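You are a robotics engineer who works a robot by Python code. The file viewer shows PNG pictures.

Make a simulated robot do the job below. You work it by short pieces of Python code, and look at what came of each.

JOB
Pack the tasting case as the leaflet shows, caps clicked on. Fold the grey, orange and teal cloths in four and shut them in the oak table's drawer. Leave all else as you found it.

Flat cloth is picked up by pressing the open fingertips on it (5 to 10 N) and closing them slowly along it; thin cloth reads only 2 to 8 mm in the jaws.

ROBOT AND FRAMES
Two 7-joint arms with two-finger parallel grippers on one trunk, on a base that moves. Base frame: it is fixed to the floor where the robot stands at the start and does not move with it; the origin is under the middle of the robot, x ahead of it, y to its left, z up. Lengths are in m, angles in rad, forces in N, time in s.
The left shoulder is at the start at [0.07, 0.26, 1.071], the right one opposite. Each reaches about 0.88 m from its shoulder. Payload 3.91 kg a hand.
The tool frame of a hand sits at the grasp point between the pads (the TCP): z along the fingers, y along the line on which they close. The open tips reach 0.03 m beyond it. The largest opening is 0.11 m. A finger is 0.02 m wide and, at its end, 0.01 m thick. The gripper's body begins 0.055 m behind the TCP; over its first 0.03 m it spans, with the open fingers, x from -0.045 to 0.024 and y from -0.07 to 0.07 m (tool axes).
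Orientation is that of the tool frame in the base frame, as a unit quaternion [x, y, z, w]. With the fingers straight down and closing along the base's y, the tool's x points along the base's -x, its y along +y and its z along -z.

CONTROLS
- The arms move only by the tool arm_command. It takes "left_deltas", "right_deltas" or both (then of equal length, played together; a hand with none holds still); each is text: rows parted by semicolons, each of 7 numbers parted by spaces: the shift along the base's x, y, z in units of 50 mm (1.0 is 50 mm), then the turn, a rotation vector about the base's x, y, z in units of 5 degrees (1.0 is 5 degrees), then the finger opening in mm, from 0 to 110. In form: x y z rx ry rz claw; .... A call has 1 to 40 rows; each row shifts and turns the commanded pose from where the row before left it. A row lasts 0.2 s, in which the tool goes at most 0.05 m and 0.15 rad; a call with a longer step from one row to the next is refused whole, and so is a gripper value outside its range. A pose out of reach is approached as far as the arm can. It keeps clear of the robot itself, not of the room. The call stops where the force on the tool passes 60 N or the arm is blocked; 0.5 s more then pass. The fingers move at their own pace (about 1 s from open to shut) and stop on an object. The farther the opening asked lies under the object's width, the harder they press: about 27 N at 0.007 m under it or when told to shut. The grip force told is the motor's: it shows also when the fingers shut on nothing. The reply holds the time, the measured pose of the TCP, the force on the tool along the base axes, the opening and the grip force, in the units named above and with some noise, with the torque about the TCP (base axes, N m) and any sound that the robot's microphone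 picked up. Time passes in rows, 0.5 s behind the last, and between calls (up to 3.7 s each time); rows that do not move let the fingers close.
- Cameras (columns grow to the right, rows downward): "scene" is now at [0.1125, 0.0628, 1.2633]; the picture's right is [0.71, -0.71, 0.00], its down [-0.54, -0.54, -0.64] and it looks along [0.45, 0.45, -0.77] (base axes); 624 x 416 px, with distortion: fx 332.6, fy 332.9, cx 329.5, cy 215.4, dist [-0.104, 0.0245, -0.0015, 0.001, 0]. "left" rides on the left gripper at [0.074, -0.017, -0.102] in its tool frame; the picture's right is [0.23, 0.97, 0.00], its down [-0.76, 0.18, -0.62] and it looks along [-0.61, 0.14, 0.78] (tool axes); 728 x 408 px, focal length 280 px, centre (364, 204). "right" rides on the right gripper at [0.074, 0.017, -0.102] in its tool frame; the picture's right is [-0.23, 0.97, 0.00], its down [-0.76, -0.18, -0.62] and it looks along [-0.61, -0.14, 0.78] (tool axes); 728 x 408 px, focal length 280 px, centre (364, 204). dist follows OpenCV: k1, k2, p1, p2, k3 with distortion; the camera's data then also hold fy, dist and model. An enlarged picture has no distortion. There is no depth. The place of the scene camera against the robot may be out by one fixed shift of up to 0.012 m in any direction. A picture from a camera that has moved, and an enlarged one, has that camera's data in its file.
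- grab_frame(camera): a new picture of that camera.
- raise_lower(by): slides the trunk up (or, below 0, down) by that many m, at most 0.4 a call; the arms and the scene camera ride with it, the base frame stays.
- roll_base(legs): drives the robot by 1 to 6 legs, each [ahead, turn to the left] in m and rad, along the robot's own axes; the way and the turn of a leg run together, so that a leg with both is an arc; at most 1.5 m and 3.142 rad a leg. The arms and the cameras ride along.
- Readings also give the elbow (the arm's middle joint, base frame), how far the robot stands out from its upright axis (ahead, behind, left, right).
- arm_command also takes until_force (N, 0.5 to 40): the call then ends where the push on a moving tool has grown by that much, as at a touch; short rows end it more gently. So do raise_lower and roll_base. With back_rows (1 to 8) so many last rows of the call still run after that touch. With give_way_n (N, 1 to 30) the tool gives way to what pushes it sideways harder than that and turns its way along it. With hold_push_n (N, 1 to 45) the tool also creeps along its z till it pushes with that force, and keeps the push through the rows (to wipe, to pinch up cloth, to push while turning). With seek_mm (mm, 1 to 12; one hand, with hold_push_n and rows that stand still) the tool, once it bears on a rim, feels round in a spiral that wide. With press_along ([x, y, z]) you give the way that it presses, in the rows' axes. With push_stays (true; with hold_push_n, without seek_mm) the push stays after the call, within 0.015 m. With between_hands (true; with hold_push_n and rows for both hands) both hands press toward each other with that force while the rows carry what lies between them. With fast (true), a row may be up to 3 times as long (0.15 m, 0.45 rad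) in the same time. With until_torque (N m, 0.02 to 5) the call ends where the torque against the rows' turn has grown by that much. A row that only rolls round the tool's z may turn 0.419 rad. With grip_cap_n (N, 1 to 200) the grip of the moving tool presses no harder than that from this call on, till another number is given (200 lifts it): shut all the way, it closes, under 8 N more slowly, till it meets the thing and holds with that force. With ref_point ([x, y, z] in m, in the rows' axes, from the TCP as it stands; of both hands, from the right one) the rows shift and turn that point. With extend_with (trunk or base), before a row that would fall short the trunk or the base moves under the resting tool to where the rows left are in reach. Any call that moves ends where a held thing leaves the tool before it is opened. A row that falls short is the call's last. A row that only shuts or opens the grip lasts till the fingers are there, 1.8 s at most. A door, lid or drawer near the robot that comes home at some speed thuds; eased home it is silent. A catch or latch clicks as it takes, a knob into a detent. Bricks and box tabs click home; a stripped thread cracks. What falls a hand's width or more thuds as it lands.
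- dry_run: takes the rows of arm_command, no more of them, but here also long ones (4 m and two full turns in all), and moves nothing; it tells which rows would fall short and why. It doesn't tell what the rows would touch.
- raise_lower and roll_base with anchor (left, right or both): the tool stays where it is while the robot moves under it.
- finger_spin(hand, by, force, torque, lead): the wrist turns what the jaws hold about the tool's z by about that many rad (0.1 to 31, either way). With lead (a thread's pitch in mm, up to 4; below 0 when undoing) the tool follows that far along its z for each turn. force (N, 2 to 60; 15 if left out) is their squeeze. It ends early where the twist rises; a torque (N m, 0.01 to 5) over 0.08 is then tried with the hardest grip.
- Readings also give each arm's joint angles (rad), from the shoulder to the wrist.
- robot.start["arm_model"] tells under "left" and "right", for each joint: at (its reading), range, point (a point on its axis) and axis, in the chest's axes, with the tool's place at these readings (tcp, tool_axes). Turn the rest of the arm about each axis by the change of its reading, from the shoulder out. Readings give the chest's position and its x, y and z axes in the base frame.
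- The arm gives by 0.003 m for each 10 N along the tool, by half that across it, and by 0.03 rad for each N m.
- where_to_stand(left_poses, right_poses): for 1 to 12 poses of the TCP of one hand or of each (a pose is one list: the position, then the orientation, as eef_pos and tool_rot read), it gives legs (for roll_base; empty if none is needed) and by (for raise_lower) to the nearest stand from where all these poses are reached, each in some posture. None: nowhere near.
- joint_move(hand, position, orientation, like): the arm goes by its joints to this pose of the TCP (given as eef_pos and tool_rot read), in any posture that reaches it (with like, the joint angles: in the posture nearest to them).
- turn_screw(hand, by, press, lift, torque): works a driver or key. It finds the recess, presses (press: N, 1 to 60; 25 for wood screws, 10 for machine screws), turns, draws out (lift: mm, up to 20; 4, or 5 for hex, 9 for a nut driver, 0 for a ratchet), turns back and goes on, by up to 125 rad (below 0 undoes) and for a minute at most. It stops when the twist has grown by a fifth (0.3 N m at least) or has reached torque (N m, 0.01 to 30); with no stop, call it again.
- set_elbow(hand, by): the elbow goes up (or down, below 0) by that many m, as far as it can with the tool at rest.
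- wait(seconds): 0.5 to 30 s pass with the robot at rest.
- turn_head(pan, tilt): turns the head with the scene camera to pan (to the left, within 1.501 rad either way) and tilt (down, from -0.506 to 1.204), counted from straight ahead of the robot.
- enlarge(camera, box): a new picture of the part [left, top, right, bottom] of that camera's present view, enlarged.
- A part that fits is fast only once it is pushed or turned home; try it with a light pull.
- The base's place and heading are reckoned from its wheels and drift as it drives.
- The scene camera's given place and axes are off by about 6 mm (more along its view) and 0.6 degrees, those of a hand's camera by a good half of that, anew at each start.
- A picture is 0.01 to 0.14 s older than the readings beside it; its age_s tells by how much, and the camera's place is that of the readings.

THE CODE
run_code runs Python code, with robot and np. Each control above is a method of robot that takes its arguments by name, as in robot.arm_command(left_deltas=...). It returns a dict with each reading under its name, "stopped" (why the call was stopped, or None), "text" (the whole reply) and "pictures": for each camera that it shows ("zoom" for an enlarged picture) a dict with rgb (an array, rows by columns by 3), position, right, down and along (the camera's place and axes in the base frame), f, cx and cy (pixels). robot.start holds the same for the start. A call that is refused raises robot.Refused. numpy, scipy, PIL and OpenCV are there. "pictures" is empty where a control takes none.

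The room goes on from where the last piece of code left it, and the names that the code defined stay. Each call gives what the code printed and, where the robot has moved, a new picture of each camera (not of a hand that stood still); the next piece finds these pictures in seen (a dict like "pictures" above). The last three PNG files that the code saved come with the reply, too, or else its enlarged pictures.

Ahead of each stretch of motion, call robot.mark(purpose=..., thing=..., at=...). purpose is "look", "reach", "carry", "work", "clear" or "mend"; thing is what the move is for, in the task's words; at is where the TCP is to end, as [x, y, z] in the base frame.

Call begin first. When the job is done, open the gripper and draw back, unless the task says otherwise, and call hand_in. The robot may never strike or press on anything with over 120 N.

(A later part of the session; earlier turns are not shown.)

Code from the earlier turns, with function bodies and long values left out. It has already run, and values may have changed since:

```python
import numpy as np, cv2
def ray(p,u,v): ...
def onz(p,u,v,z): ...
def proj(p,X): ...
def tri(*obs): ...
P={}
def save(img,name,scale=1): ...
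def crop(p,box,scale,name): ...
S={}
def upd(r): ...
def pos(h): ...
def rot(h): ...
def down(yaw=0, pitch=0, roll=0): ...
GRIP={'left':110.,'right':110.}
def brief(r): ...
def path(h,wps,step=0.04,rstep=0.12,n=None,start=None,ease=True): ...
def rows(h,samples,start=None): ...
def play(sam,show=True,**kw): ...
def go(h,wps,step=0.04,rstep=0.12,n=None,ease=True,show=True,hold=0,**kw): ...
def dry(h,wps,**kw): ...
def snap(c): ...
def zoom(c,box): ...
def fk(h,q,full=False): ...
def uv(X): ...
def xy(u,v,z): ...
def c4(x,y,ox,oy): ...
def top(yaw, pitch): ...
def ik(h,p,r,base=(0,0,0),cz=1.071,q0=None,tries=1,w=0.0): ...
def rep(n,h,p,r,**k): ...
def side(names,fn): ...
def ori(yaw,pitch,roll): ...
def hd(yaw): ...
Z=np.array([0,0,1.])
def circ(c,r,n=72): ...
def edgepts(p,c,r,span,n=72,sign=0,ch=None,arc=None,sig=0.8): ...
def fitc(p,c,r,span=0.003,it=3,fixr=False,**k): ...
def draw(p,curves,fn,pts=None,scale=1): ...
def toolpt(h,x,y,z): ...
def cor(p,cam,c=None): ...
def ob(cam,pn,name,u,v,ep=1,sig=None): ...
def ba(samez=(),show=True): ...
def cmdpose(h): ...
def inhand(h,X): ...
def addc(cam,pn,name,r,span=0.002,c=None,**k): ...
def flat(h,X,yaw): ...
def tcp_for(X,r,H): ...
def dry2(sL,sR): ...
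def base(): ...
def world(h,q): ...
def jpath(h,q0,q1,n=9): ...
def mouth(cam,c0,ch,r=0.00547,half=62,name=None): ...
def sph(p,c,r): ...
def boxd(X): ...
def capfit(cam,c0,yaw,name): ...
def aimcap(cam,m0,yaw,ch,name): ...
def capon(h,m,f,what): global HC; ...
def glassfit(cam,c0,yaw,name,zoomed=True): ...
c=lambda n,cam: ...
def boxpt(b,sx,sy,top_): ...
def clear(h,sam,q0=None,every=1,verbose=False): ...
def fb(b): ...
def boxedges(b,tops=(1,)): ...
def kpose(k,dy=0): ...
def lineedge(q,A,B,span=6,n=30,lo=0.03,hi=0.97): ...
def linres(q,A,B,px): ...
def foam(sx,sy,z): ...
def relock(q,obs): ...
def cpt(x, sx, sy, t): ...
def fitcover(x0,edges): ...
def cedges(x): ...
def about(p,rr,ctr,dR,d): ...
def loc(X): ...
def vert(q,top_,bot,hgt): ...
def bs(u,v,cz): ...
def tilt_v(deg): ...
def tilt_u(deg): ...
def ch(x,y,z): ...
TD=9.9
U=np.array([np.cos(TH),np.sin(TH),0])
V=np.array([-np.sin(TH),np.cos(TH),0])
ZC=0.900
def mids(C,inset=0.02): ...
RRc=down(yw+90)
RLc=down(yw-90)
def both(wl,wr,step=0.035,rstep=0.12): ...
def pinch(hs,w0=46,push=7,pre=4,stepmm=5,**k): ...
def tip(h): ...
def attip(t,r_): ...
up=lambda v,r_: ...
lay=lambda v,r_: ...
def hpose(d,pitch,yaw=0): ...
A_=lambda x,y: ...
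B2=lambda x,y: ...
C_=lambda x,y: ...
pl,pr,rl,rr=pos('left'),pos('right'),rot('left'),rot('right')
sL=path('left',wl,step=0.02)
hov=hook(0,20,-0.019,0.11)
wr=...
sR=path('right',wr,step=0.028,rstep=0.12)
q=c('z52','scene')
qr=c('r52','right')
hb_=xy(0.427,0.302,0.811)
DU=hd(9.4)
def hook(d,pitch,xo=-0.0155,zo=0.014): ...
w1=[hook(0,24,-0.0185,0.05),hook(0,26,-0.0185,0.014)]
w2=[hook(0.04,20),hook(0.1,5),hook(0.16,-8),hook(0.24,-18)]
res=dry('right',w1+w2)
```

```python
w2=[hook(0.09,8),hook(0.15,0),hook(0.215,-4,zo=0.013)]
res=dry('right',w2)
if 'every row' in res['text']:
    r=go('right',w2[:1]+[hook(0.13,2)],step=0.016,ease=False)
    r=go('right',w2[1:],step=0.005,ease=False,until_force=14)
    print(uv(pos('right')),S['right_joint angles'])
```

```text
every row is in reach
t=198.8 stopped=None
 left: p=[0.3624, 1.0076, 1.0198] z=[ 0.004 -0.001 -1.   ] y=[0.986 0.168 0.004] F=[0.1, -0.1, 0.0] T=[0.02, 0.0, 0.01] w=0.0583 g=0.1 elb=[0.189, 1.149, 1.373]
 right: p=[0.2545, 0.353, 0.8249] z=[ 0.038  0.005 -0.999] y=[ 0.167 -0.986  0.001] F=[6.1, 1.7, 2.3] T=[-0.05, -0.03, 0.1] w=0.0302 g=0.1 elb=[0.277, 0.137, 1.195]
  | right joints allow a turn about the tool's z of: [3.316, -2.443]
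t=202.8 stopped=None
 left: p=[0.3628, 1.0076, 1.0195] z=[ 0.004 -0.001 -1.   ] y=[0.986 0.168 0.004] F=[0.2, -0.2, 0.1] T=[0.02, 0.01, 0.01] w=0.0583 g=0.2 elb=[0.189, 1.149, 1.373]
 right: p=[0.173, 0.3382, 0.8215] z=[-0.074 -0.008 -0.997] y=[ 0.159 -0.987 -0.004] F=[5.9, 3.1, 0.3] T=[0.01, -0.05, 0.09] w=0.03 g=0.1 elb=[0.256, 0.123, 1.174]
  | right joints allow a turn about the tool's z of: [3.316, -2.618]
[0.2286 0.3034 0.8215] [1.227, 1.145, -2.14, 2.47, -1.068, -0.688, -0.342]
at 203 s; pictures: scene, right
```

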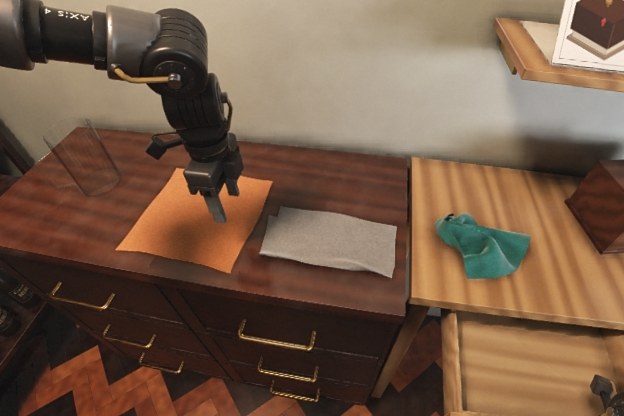

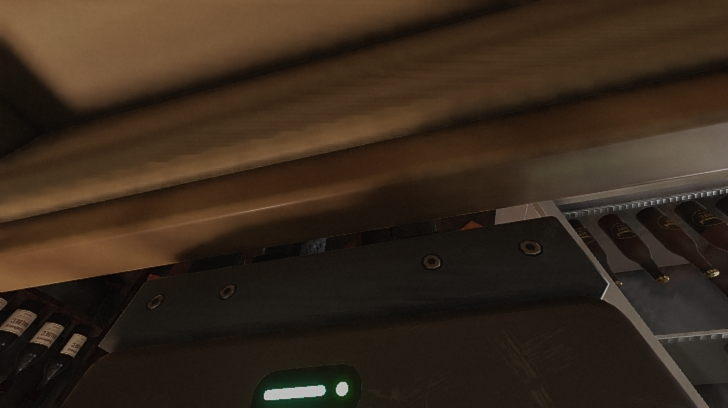

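```python
P['s53']=seen['scene']
def T(u,v,z,r_): return attip(xy(u,v,z),r_)
wr=[T(0.2315,0.303,0.7935,top(9.4,-5)),T(0.231,0.303,0.823,top(9.4,-11)),T(0.222,0.30,0.85,top(9.4,-20)),T(0.225,0.30,0.885,top(9.4,-27)),T(0.32,0.33,0.935,top(TD,-20)),T(0.46,0.47,0.99,top(TD,-5))]
wl=[T(0.572,0.835,0.93,RLc)+(40,),T(0.572,0.835,ZC+0.007,RLc)+(40,)]
sR=path('right',wr,step=0.022);sL=path('left',wl,n=len(sR));print(len(sR))
if dry2(sL,sR):
    robot.mark(purpose='mend',thing="grey cloth's top layer (left hand); right hand leaves the handle",at=wl[-1][0].tolist())
    r=play({'left':sL,'right':sR})
```

```text
21
every row is in reach
t=207.4 stopped=None
 left: p=[0.4193, 0.9201, 0.9375] z=[-0.004  0.001 -1.   ] y=[ 0.986  0.168 -0.004] F=[0.1, 0.0, 0.2] T=[0.0, 0.0, 0.0] w=0.0402 g=0.0 elb=[0.259, 1.061, 1.31]
 right: p=[0.3722, 0.542, 1.0194] z=[-0.094 -0.02  -0.995] y=[ 0.174 -0.985  0.004] F=[0.1, 0.0, -0.5] T=[0.01, 0.04, -0.02] w=0.0302 g=0.0 elb=[0.3741, 0.323, 1.365]
  | left joints allow a turn about the tool's z of: [4.363, -1.92]
  | right joints allow a turn about the tool's z of: [2.967, -2.967]
at 207 s; pictures: scene, right, left
```

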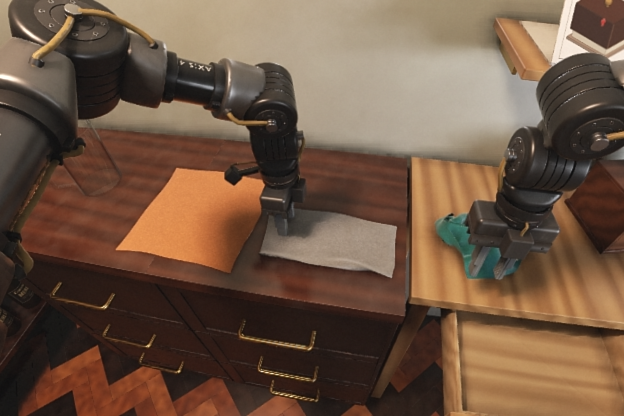

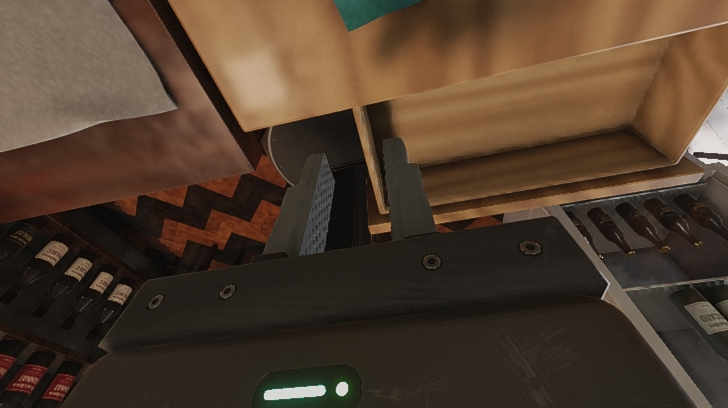

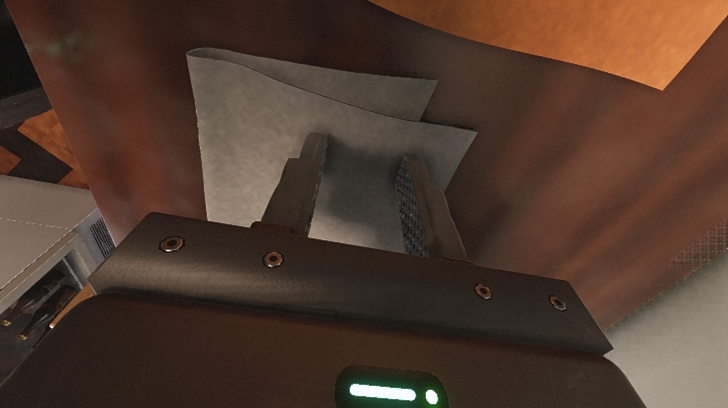

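```python
P['r54']=seen['right'];P['l54']=seen['left'];ql=c('l54','left')
a,b=uv(onz(ql,437,80,0.902)),uv(onz(ql,477,131,0.903));print(a,b,a-b)
p=pos('left');rr=rot('left');d=-0.024*U+0.013*V
s=[(p,rr,40)]*5+[(p+d*f,rr,40) for f in np.linspace(0,1,7)[1:]]
r=play({'left':s},hold_push_n=3)
ql=cor(r['pictures']['left'],'left') if 'left' in r['pictures'] else None
P['z55']=zoom('scene',[235,165,445,325])
```

```text
[0.5962 0.8805 0.902 ] [0.6253 0.8621 0.903 ] [-0.029   0.0184 -0.001 ]
t=210.0 stopped=None
 left: p=[0.3939, 0.9281, 0.9323] z=[ 0.  0. -1.] y=[0.986 0.165 0.   ] F=[0.9, -0.5, 2.7] T=[0.01, -0.02, 0.0] w=0.0402 g=0.1 elb=[0.25, 1.082, 1.309]
 right: p=[0.3718, 0.5417, 1.0194] z=[-0.095 -0.018 -0.995] y=[ 0.174 -0.985  0.002] F=[0.0, 0.1, -0.4] T=[-0.01, 0.01, -0.01] w=0.0302 g=0.1 elb=[0.3741, 0.323, 1.365]
  | left joints allow a turn about the tool's z of: [4.363, -1.745]
at 210 s; pictures: scene, left, 312_zoom.png
```

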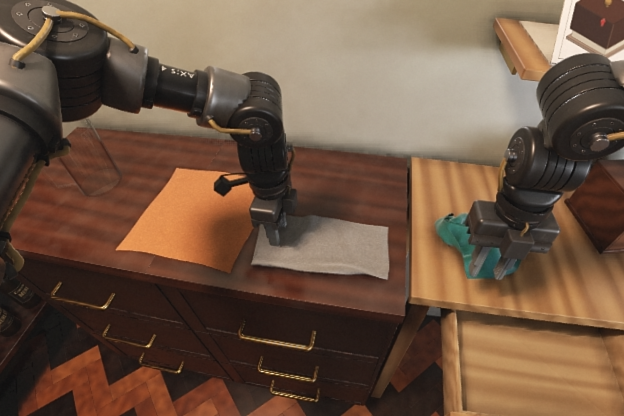

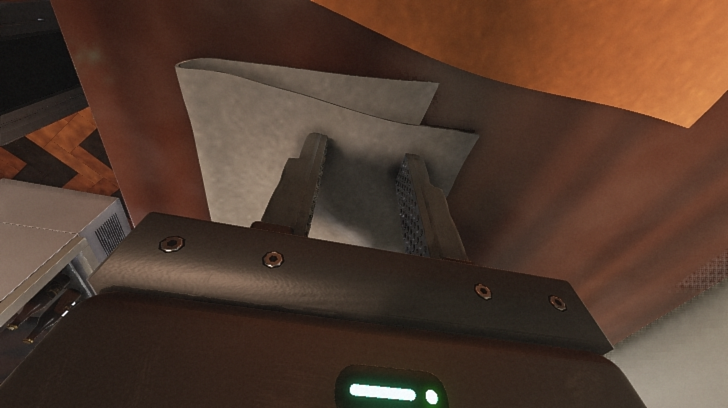

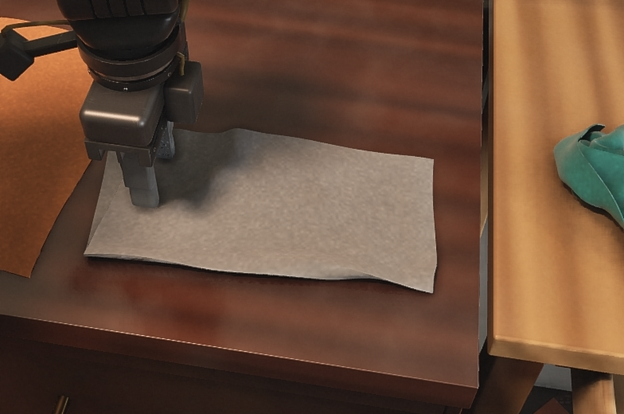

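```python
P['zl55']=zoom('left',[160,40,340,140]);P['zl55b']=zoom('left',[330,50,510,150]);P['z55b']=zoom('scene',[305,215,410,285])
side(['zl55','zl55b','z55b'],'a.png')
q=c('z55','scene')
for n,(u,v) in dict(topFR=(433,159),crR=(433,293),crL=(85,255),crM=(260,274),kink=(370,277)).items(): print(n,uv(onz(q,u,v,0.904)))
```

```text
y0 0
y0 408
y0 816
topFR [0.6003 0.6233 0.904 ]
crR [0.4728 0.6181 0.904 ]
crL [0.4642 0.8785 0.904 ]
crM [0.4687 0.7454 0.904 ]
kink [0.479  0.6646 0.904 ]
at 210 s; pictures: a.png
```

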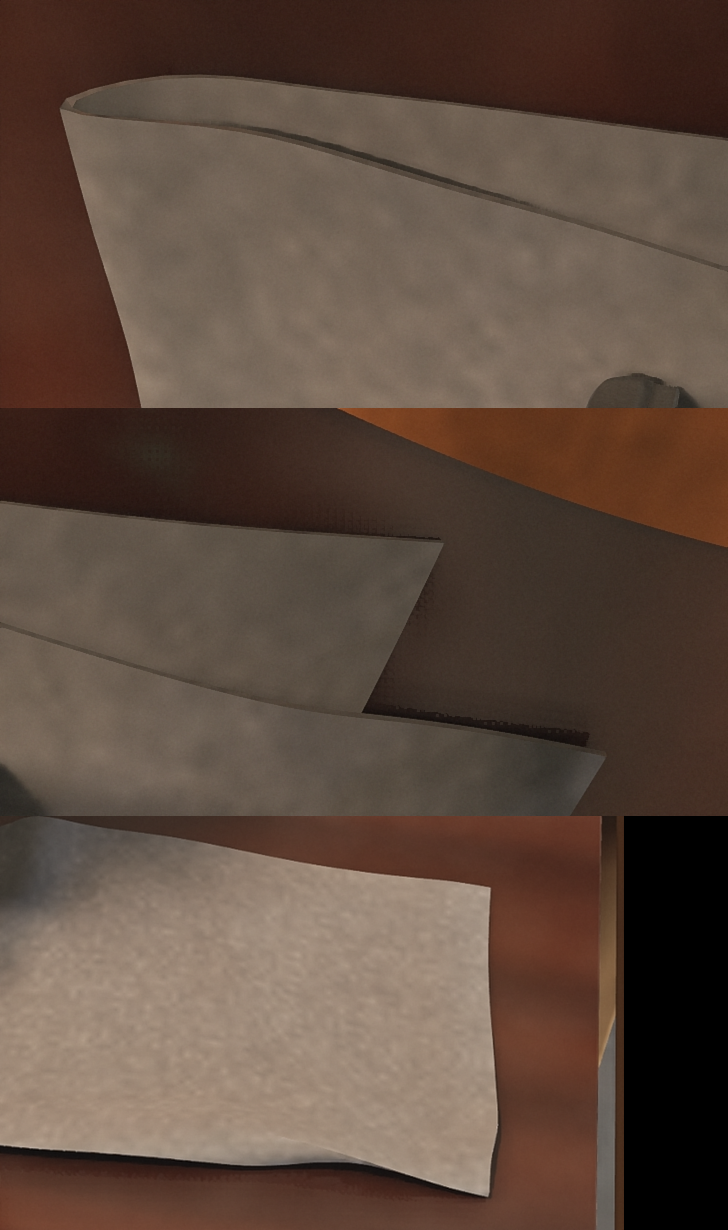

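```python
R2=top(TD+2.5,0)
wl=[(pos('left')+Z*0.04,RLc,50),T(0.575,0.99,0.96,RLc)+(90,)]
wr=[T(0.50,0.62,0.975,top(TD+1,0))+(46,),T(0.535,0.745,0.94,R2)+(52,),T(0.535,0.757,ZC+0.008,R2)+(52,)]
sL=path('left',wl,step=0.03);sR=path('right',wr,step=0.025);print(len(sL),len(sR))
if dry2(sL,sR):
    robot.mark(purpose='reach',thing='grey cloth',at=wr[-1][0].tolist())
    r=play({'left':sL,'right':sR});print(S['right_joint angles'])
```

```text
9 15
every row is in reach
t=213.5 stopped=None
 left: p=[0.396, 1.0748, 0.9886] z=[ 0.    -0.006 -1.   ] y=[ 0.985  0.17  -0.   ] F=[-0.1, -0.2, 0.2] T=[0.03, -0.02, 0.0] w=0.0902 g=0.1 elb=[0.189, 1.165, 1.339]
 right: p=[0.3968, 0.839, 0.9379] z=[ 0.006 -0.003 -1.   ] y=[ 0.211 -0.978  0.005] F=[-0.2, 0.1, -0.2] T=[-0.02, -0.02, -0.01] w=0.0502 g=0.0 elb=[0.34, 0.62, 1.287]
  | left joints allow a turn about the tool's z of: [4.014, -2.094]
  | right joints allow a turn about the tool's z of: [3.142, -2.094]
[1.716, -0.286, -2.066, 1.173, -1.124, 0.325, -0.066]
at 213 s; pictures: scene, right, left
```

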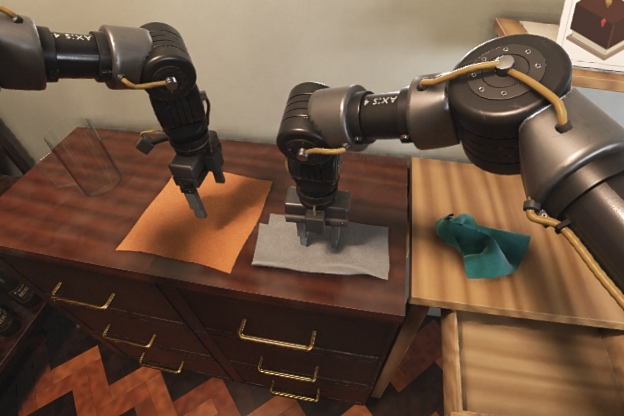

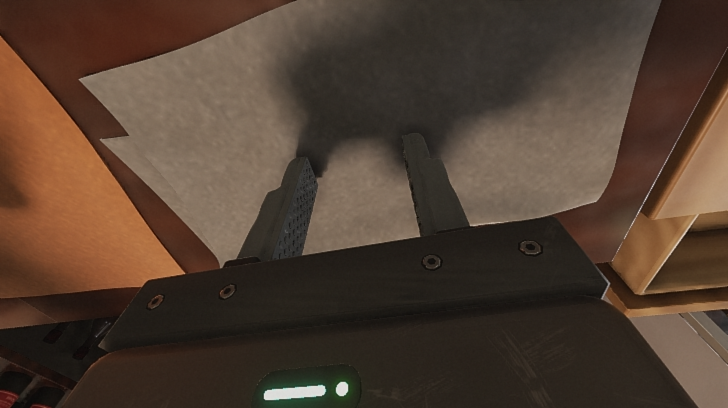

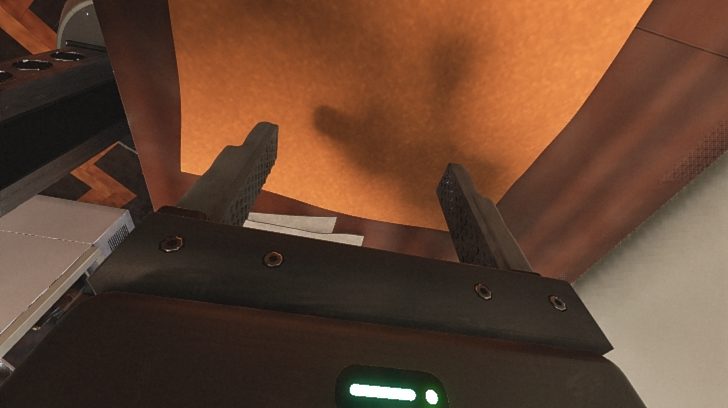

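```python
P['r56']=seen['right'];qr=c('r56','right')
print('TL',uv(onz(qr,79,78,.903)),'BL',uv(onz(qr,100,139,.902)),'crR',uv(onz(qr,600,200,.904)),'edgeR',uv(onz(qr,661,0,.903)))
robot.mark(purpose='work',thing='grey cloth',at=(pos('right')-Z*0.004).tolist())
r=pinch(['right'],w0=51,push=8)
P['r57']=snap('right');qr=c('r57','right')
P['zr57']=zoom('right',[240,60,480,195]);P['z57']=zoom('scene',[235,165,445,325]);side(['zr57','z57'],'a.png')
```

```text
TL [0.5994 0.8754 0.903 ] BL [0.571 0.89  0.902] crR [0.4791 0.6192 0.904 ] edgeR [0.5805 0.6263 0.903 ]
t=221.6 stopped=None
 left: p=[0.3951, 1.0741, 0.9893] z=[ 0.003 -0.005 -1.   ] y=[0.985 0.171 0.002] F=[0.1, -0.1, 0.1] T=[0.02, 0.01, 0.0] w=0.0902 g=0.0 elb=[0.189, 1.165, 1.339]
 right: p=[0.3963, 0.8384, 0.9326] z=[ 0.006 -0.001 -1.   ] y=[ 0.209 -0.978  0.003] F=[-1.1, -1.3, 8.8] T=[0.01, 0.07, 0.0] w=0.0073 g=9.7 elb=[0.34, 0.62, 1.283]
  | right joints allow a turn about the tool's z of: [3.316, -3.142]
y0 0
y0 408
at 222 s; pictures: scene, right, a.png
```

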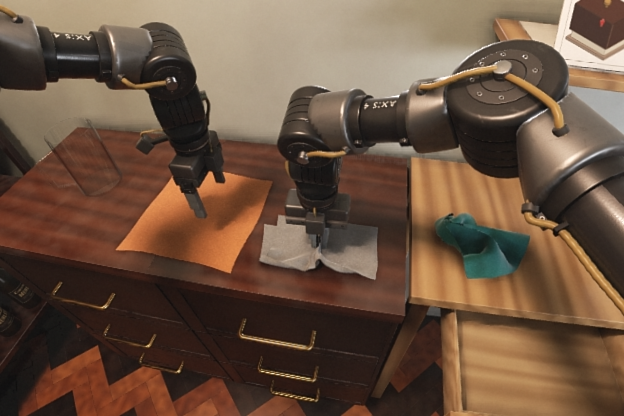

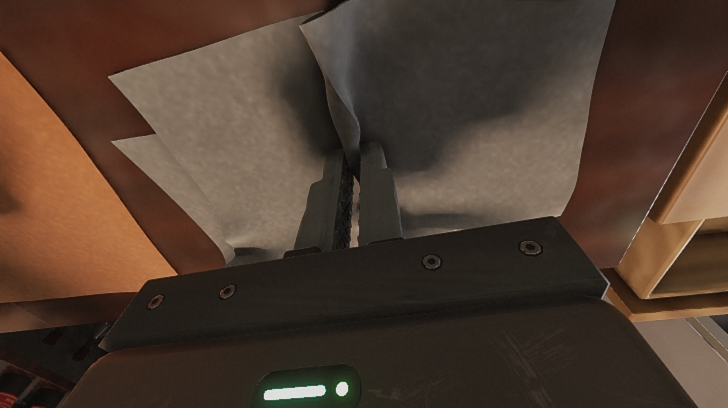

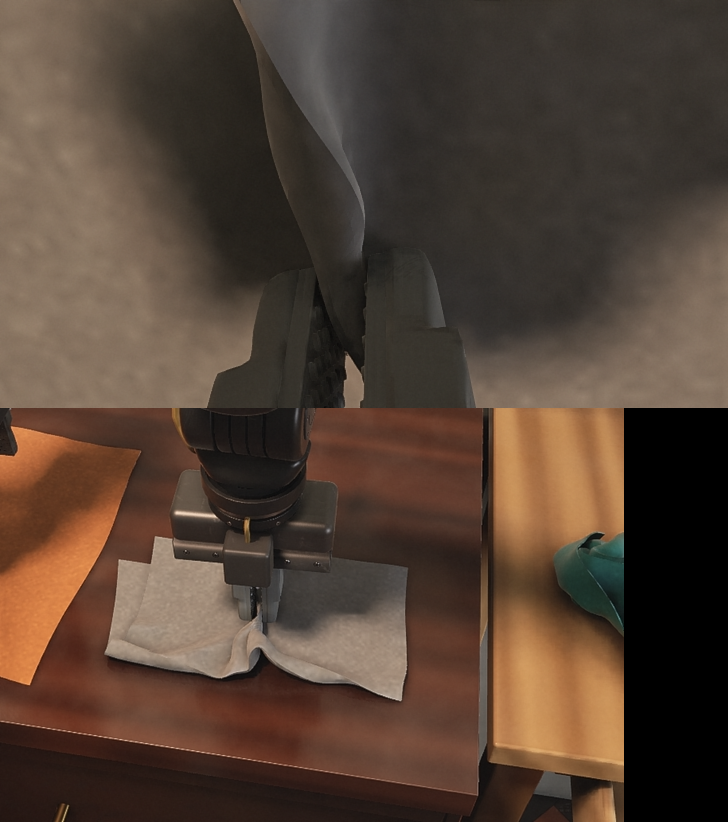

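```python
pr=pos('right')
r=play({'right':[(pr,R2,0)]*3+path('right',[(pr+Z*0.06,R2,0)],step=0.014)})
P['z58']=zoom('scene',[235,165,445,325])
```

```text
t=223.9 stopped=None
 left: p=[0.396, 1.0747, 0.9885] z=[ 0.    -0.006 -1.   ] y=[ 0.985  0.17  -0.   ] F=[0.0, -0.1, 0.2] T=[0.01, -0.01, 0.0] w=0.0902 g=0.0 elb=[0.189, 1.165, 1.339]
 right: p=[0.3968, 0.8385, 0.989] z=[ 0.002 -0.002 -1.   ] y=[ 0.221 -0.975  0.002] F=[0.2, 0.4, -0.4] T=[-0.06, 0.04, -0.01] w=0.003 g=27.1 elb=[0.339, 0.613, 1.322]
  | right joints allow a turn about the tool's z of: [3.142, -2.269]
at 224 s; pictures: scene, right, 326_zoom.png
```

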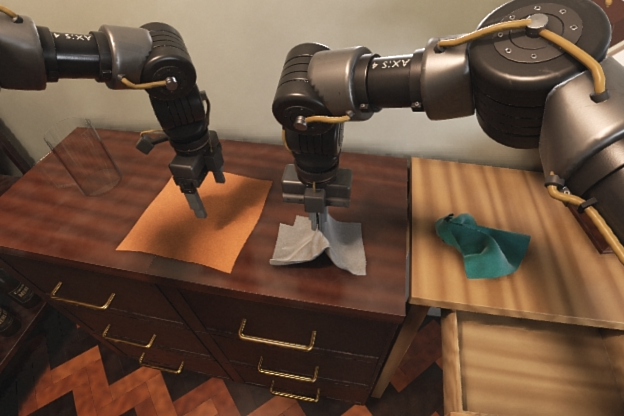

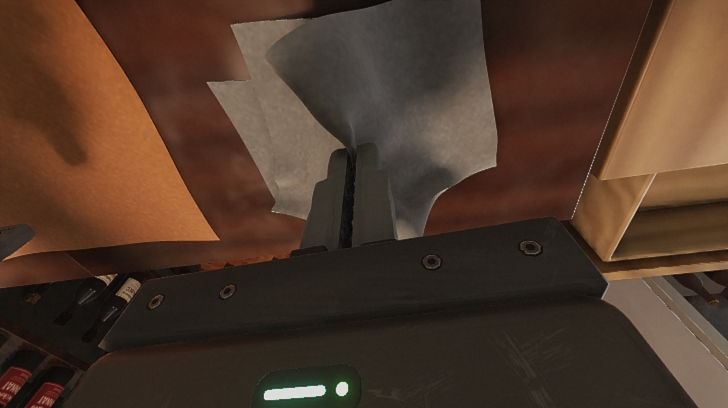

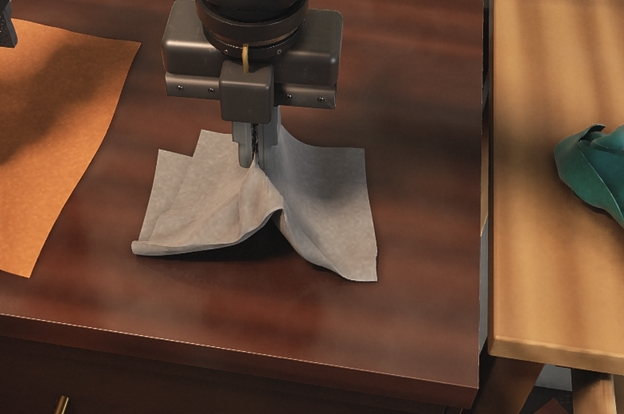

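```python
P['l58']=snap('left');P['zl58']=zoom('left',[230,170,450,290]);P['zr58']=zoom('right',[180,0,520,230]);P['z58b']=zoom('scene',[262,205,372,280])
side(['zl58','zr58','z58b'],'a.png')
```

```text
y0 0
y0 408
y0 816
at 224 s; pictures: a.png
```

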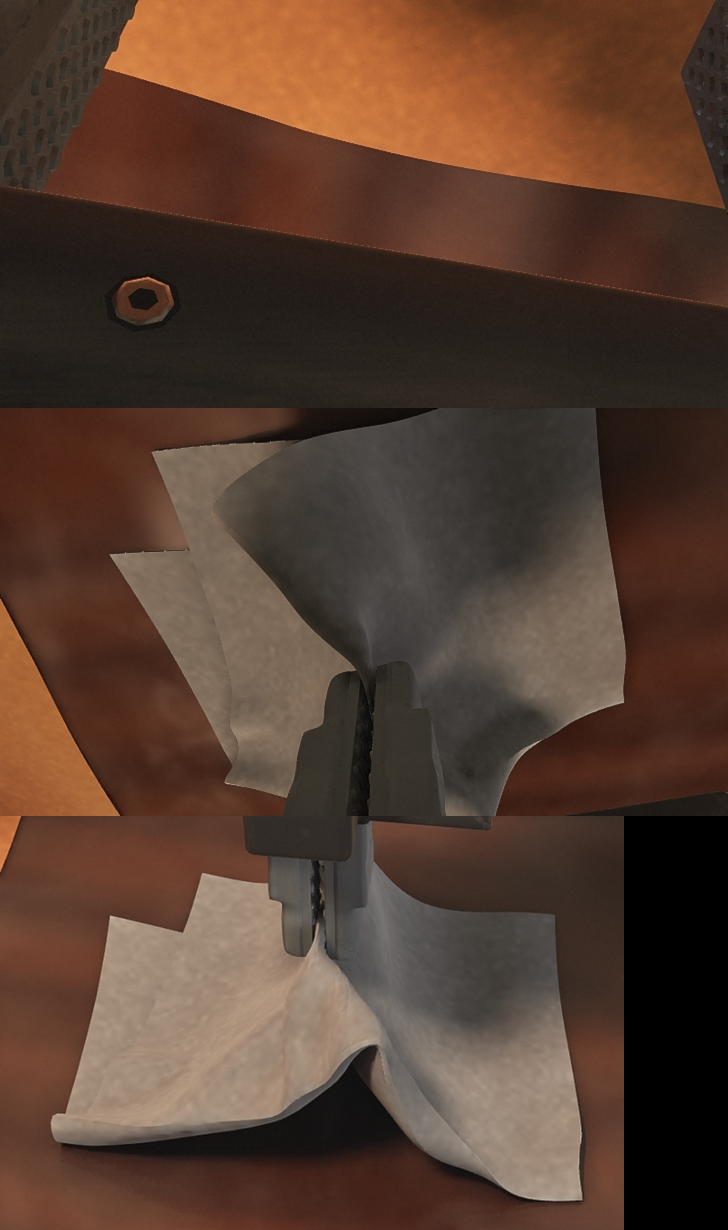

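```python
pr=pos('right')
r=go('right',[(pr+Z*0.075,R2,0)],step=0.016)
P['z59']=zoom('scene',[255,160,395,280]);P['zr59']=zoom('right',[200,0,500,200]);side(['z59','zr59'],'a.png')
```

```text
t=225.8 stopped=None
 left: p=[0.396, 1.0746, 0.9886] z=[ 0.    -0.006 -1.   ] y=[ 0.985  0.17  -0.   ] F=[0.0, 0.0, 0.1] T=[0.01, 0.0, 0.0] w=0.0902 g=0.0 elb=[0.189, 1.165, 1.339]
 right: p=[0.3965, 0.8384, 1.0647] z=[-0.006 -0.003 -1.   ] y=[ 0.211 -0.978  0.001] F=[0.1, -0.1, -0.5] T=[0.01, 0.03, -0.01] w=0.003 g=27.1 elb=[0.328, 0.607, 1.3699]
  | right joints allow a turn about the tool's z of: [3.142, -2.443]
y0 0
y0 414
at 227 s; pictures: scene, right, a.png
```

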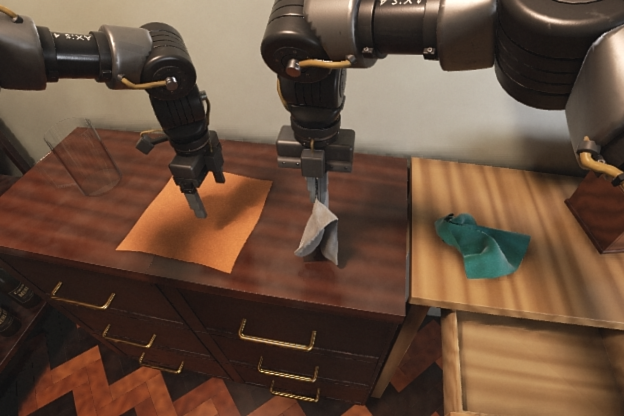

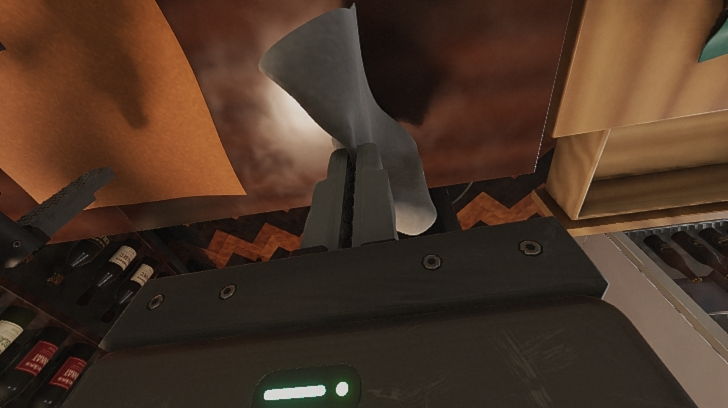

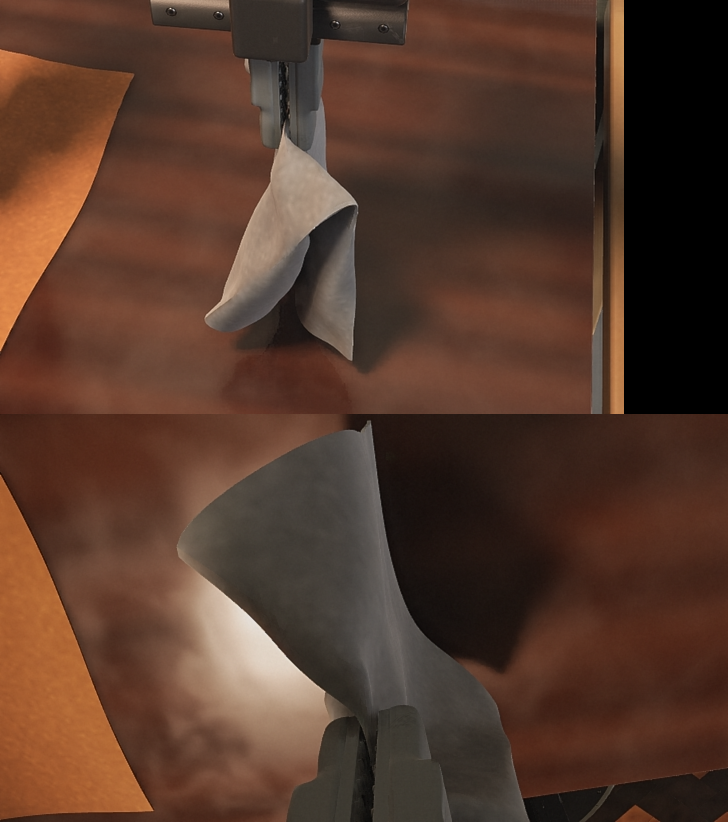

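```python
P['r59']=seen['right']
crop(P['r54'],(340,20,728,250),3,'a.png');P['z60']=zoom('scene',[425,295,624,416]);crop(P['r59'],(520,90,728,240),5,'b.png');save(P['z60'],'c.png',1.6)
```

```text
at 227 s; pictures: a.png, b.png, c.png
```

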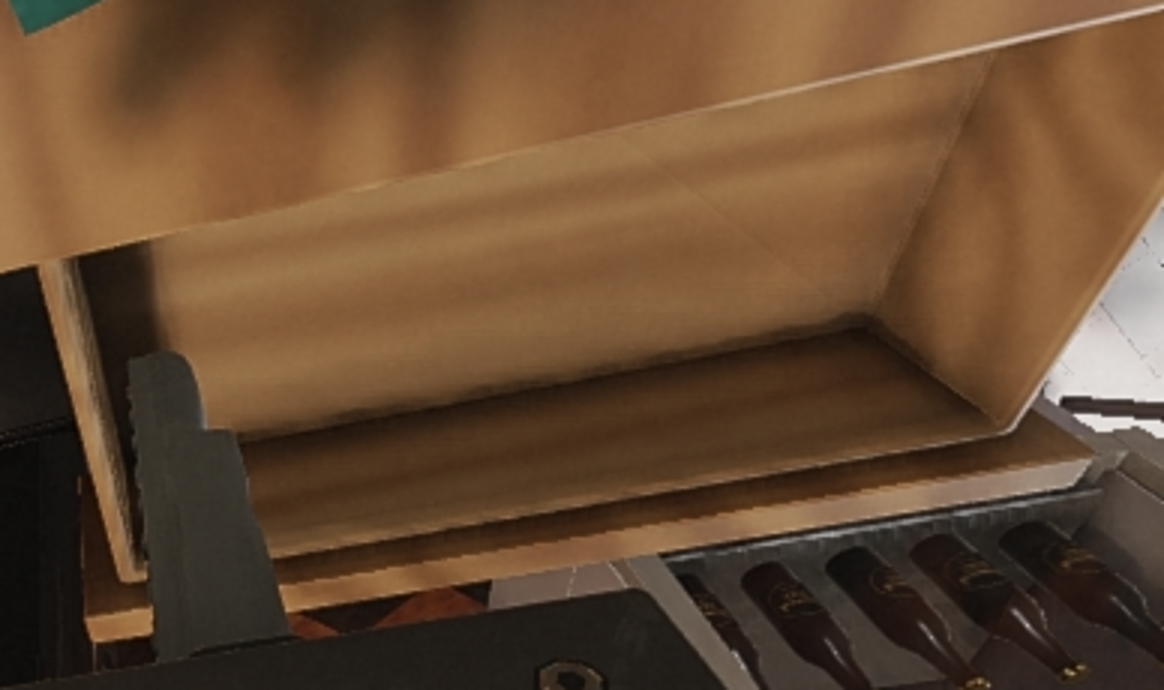

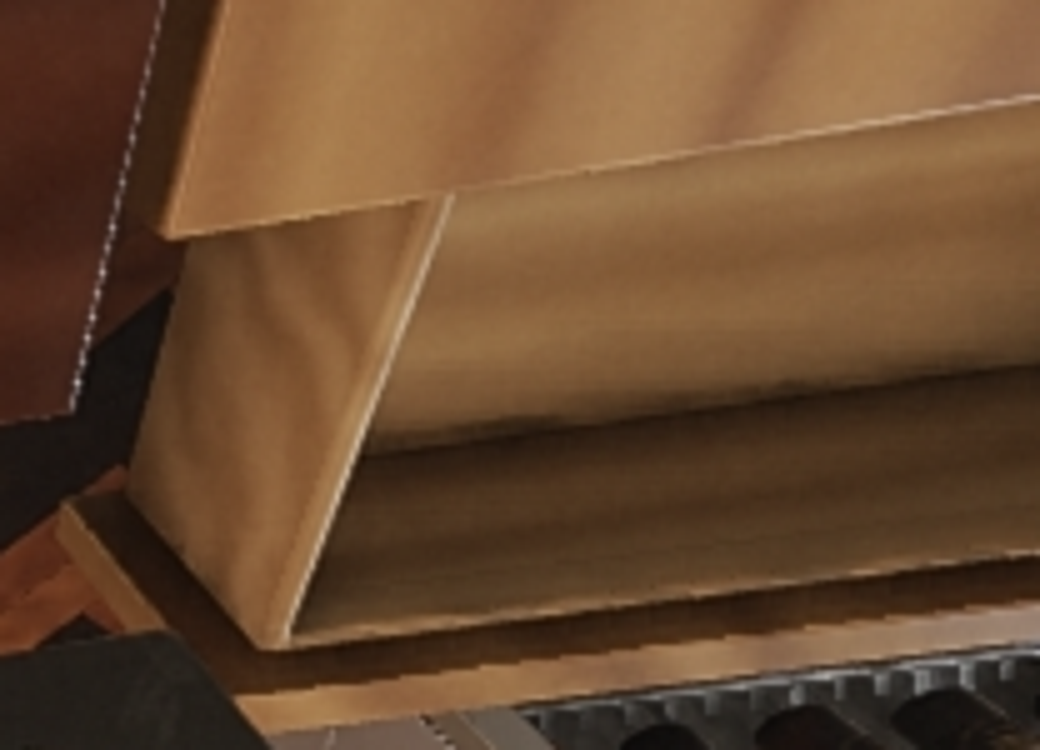

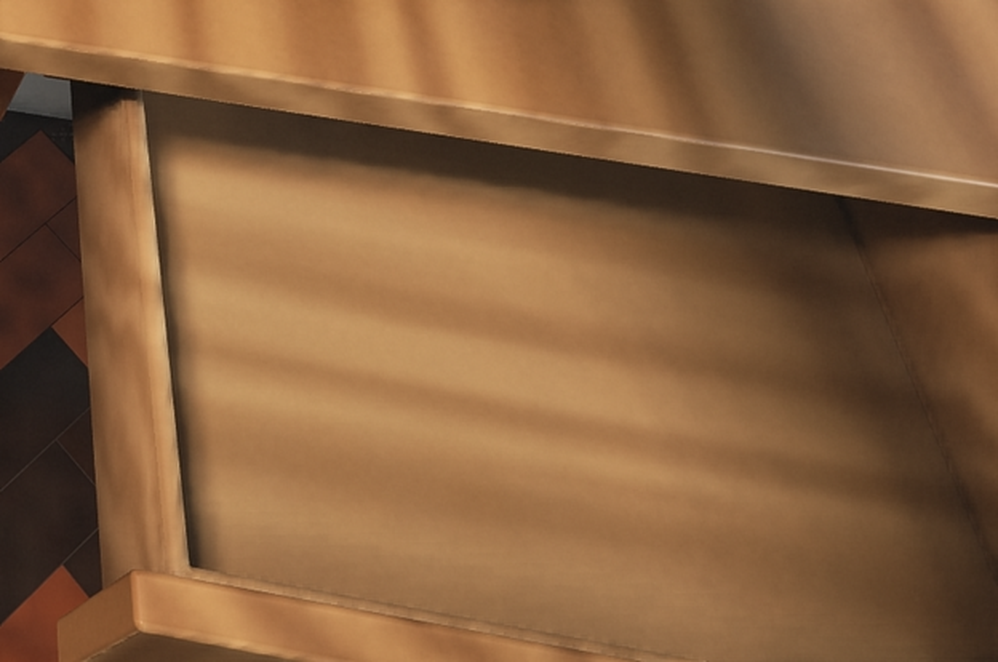

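```python
a,b,s_=c('r54','right'),c('r59','right'),c('z60','scene')
A_=lambda x,y:(a,340+x/3-.33,20+y/3-.33);B2=lambda x,y:(b,520+x/5-.4,90+y/5-.4);C_=lambda x,y:(s_,x/1.6,y/1.6)
X,e=tri(A_(146,572),B2(290,637),C_(189,567));print('inner top FL',uv(X),e);zt=X[2];uf=uv(X)[0]
X,e=tri(A_(88,621),B2(228,697),C_(133,571));print('front panel top inner L',uv(X),e)
def onu(q,x,y,u0):
    o,d=ray(q,x,y);return o+d*(u0-o@U)/(d@U)
print('inner top FR',uv(onz(*A_(1005,428),zt)))
fl=onu(*A_(872,316),uf-0.003);print('floor FR',uv(fl))
print('floor front edge',uv(onu(*B2(700,408),uf-0.001)),'right wall floor',uv(onz(*C_(900,350),fl[2])),uv(onz(*A_(995,52),fl[2])))
print('left wall top',uv(onz(*C_(143,92),zt)))
```

```text
inner top FL [0.275  0.4763 0.8486] [0.004, 0.0026, 0.0027]
front panel top inner L [0.2684 0.5022 0.865 ] [0.0018, 0.0012, 0.0009]
inner top FR [0.2701 0.1319 0.8486]
floor FR [0.272  0.1263 0.7647]
floor front edge [0.274  0.3106 0.7709] right wall floor [0.4313 0.1299 0.7647] [0.3824 0.1264 0.7647]
left wall top [0.458  0.4764 0.8486]
at 227 s; pictures: none, as the robot has not moved
```

```python
ZD=0.769
def DR(pitch,side=0): return tilt_u(side)*top(9.4,pitch)
w1=[T(0.47,0.64,1.04,top(TD+1,-2)),T(0.385,0.52,1.04,DR(-10)),T(0.36,0.43,1.0,DR(-10)),T(0.358,0.405,0.925,DR(-3))]
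w2=[T(0.358,0.365,0.885,DR(0,4)),T(0.358,0.28,0.812,DR(5,14)),T(0.358,0.235,0.792,DR(8,12)),T(0.358,0.185,0.784,DR(8,6))]
res=dry('right',w1+w2,step=0.03)
if 'every row' in res['text']:
    robot.mark(purpose='carry',thing='grey cloth',at=w2[-1][0].tolist())
    r=go('right',w1,step=0.022)
    P['z61']=zoom('scene',[425,260,624,416])
```

```text
every row is in reach
t=232.2 stopped=None
 left: p=[0.396, 1.0742, 0.9886] z=[ 0.    -0.006 -1.   ] y=[ 0.985  0.17  -0.   ] F=[0.2, -0.4, 0.0] T=[0.05, 0.02, 0.0] w=0.0902 g=0.1 elb=[0.189, 1.165, 1.339]
 right: p=[0.2851, 0.4602, 0.954] z=[-0.054 -0.002 -0.999] y=[ 0.165 -0.986 -0.006] F=[-0.1, 0.2, -0.4] T=[-0.03, -0.01, 0.01] w=0.003 g=26.6 elb=[0.363, 0.249, 1.297]
  | right joints allow a turn about the tool's z of: [2.793, -3.142]
at 233 s; pictures: scene, right, 339_zoom.png
```

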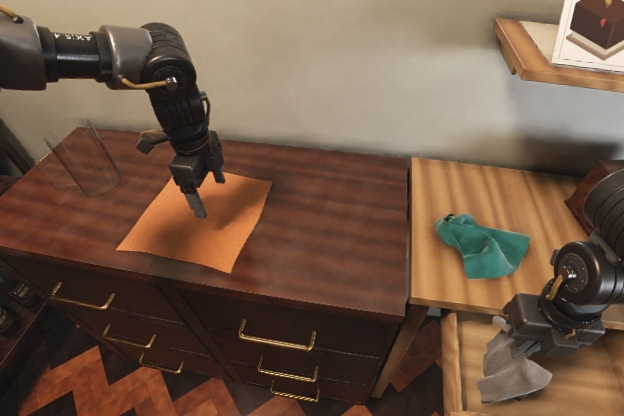

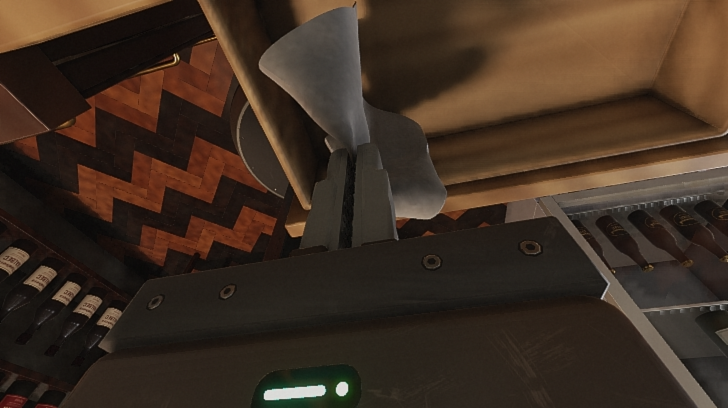

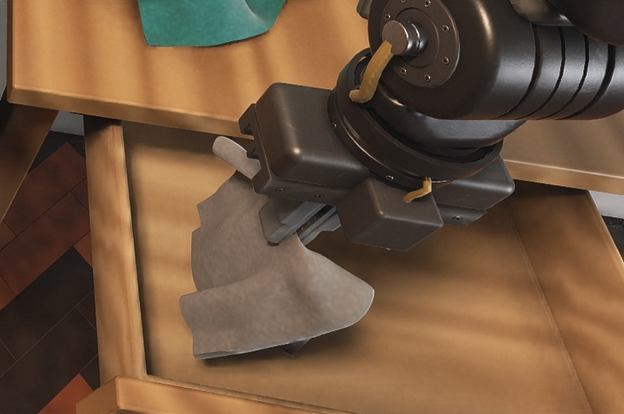

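```python
w2=[T(0.362,0.365,0.885,DR(0,4)),T(0.362,0.28,0.812,DR(5,14)),T(0.362,0.235,0.792,DR(8,12)),T(0.362,0.185,0.785,DR(8,6))]
r=go('right',w2,step=0.016)
P['z62']=zoom('scene',[425,260,624,416])
```

```text
t=237.2 stopped=None
 left: p=[0.3959, 1.0745, 0.9886] z=[ 0.    -0.006 -1.   ] y=[ 0.985  0.17  -0.   ] F=[0.0, 0.0, -0.1] T=[-0.01, -0.02, -0.01] w=0.0902 g=0.1 elb=[0.189, 1.165, 1.339]
 right: p=[0.3211, 0.2416, 0.8159] z=[ 0.124  0.124 -0.985] y=[ 0.163 -0.981 -0.103] F=[0.2, 0.7, 1.7] T=[0.03, 0.04, -0.01] w=0.003 g=27.0 elb=[0.168, 0.064, 1.22]
  | right joints allow a turn about the tool's z of: [4.014, -1.92]
at 237 s; pictures: scene, right, 342_zoom.png
```

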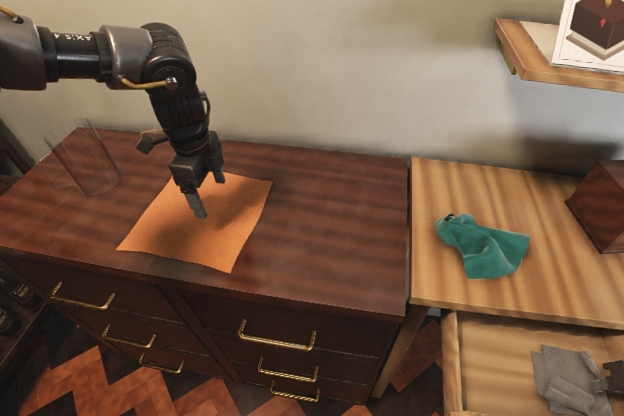

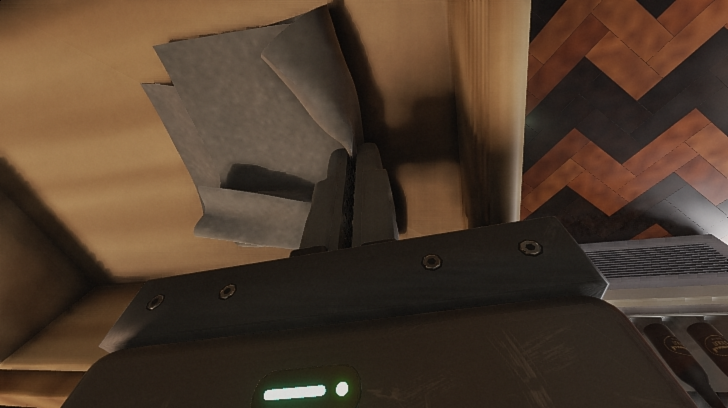

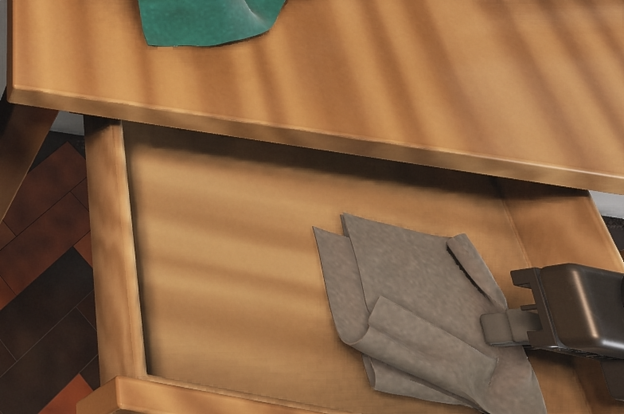

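```python
P['zr62']=zoom('right',[120,0,450,260]);P['z62b']=zoom('scene',[520,335,624,416]);side(['zr62','z62b'],'a.png')
```

```text
y0 0
y0 408
at 237 s; pictures: a.png
```

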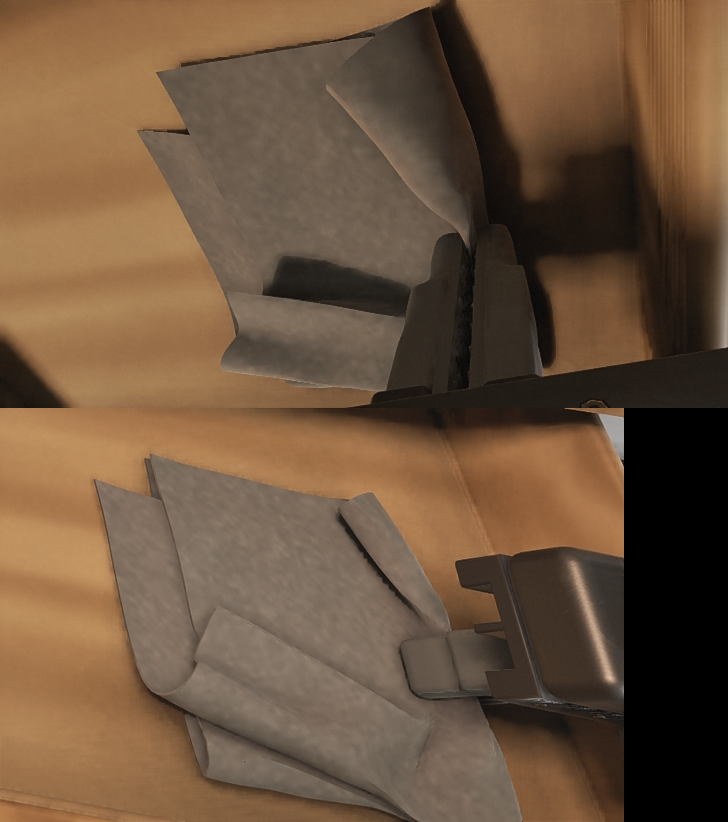

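```python
p=pos('right');rr=rot('right')
robot.mark(purpose='clear',thing='grey cloth',at=T(0.365,0.2,0.86,DR(5))[0].tolist())
GRIP['right']=16
w=[T(0.362,0.172,0.80,DR(8,5))+(16,),T(0.362,0.175,0.83,DR(6,2))+(16,),T(0.365,0.21,0.865,DR(5))+(8,)]
r=play({'right':[(p+Z*0.002,rr,0),(p+Z*0.002,rr,16)]+path('right',w,step=0.016)})
P['r63']=r['pictures']['right'];P['zr63']=zoom('right',[190,0,520,260]);P['z63']=zoom('scene',[510,330,624,416]);side(['zr63','z63'],'a.png')
```

```text
t=240.6 stopped=None
 left: p=[0.396, 1.0742, 0.9887] z=[ 0.    -0.006 -1.   ] y=[ 0.985  0.17  -0.   ] F=[-0.3, 0.0, -0.1] T=[0.0, -0.05, 0.0] w=0.0902 g=0.0 elb=[0.189, 1.165, 1.339]
 right: p=[0.3216, 0.269, 0.8937] z=[ 0.087  0.015 -0.996] y=[ 0.16  -0.987 -0.001] F=[0.1, 0.0, -0.2] T=[0.0, 0.01, -0.01] w=0.0086 g=0.1 elb=[0.191, 0.073, 1.24]
  | right joints allow a turn about the tool's z of: [3.665, -2.269]
Traceback (most recent call last):
  File "code128", line 7, in <module>
    P['r63']=r['pictures']['right'];P['zr63']=zoom('right',[190,0,520,260]);P['z63']=zoom('scene',[510,330,624,416]);side(['zr63','z63'],'a.png')
             ~~~~~~~~~~~~~^^^^^^^^^
KeyError: 'right'
at 241 s; pictures: scene, right
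```

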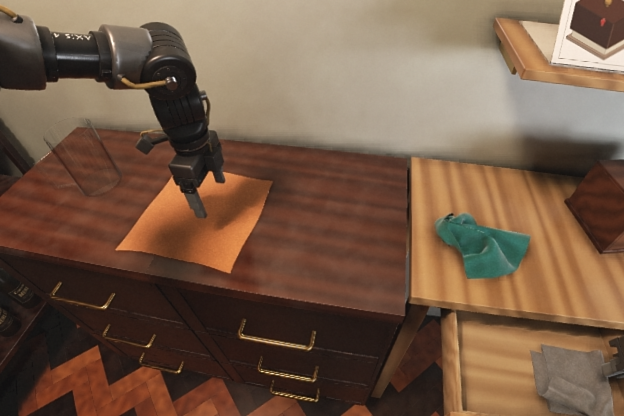

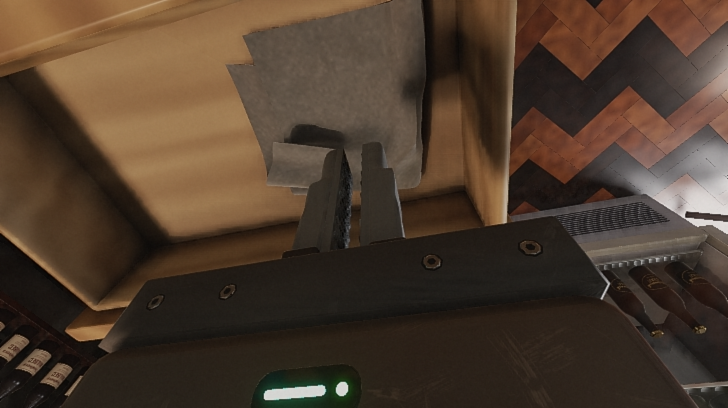

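```python
P['r63']=seen['right'];P['zr63']=zoom('right',[200,0,480,215]);P['z63']=zoom('scene',[510,330,624,416]);side(['zr63','z63'],'a.png')
```

```text
y0 0
y0 408
at 241 s; pictures: a.png
```

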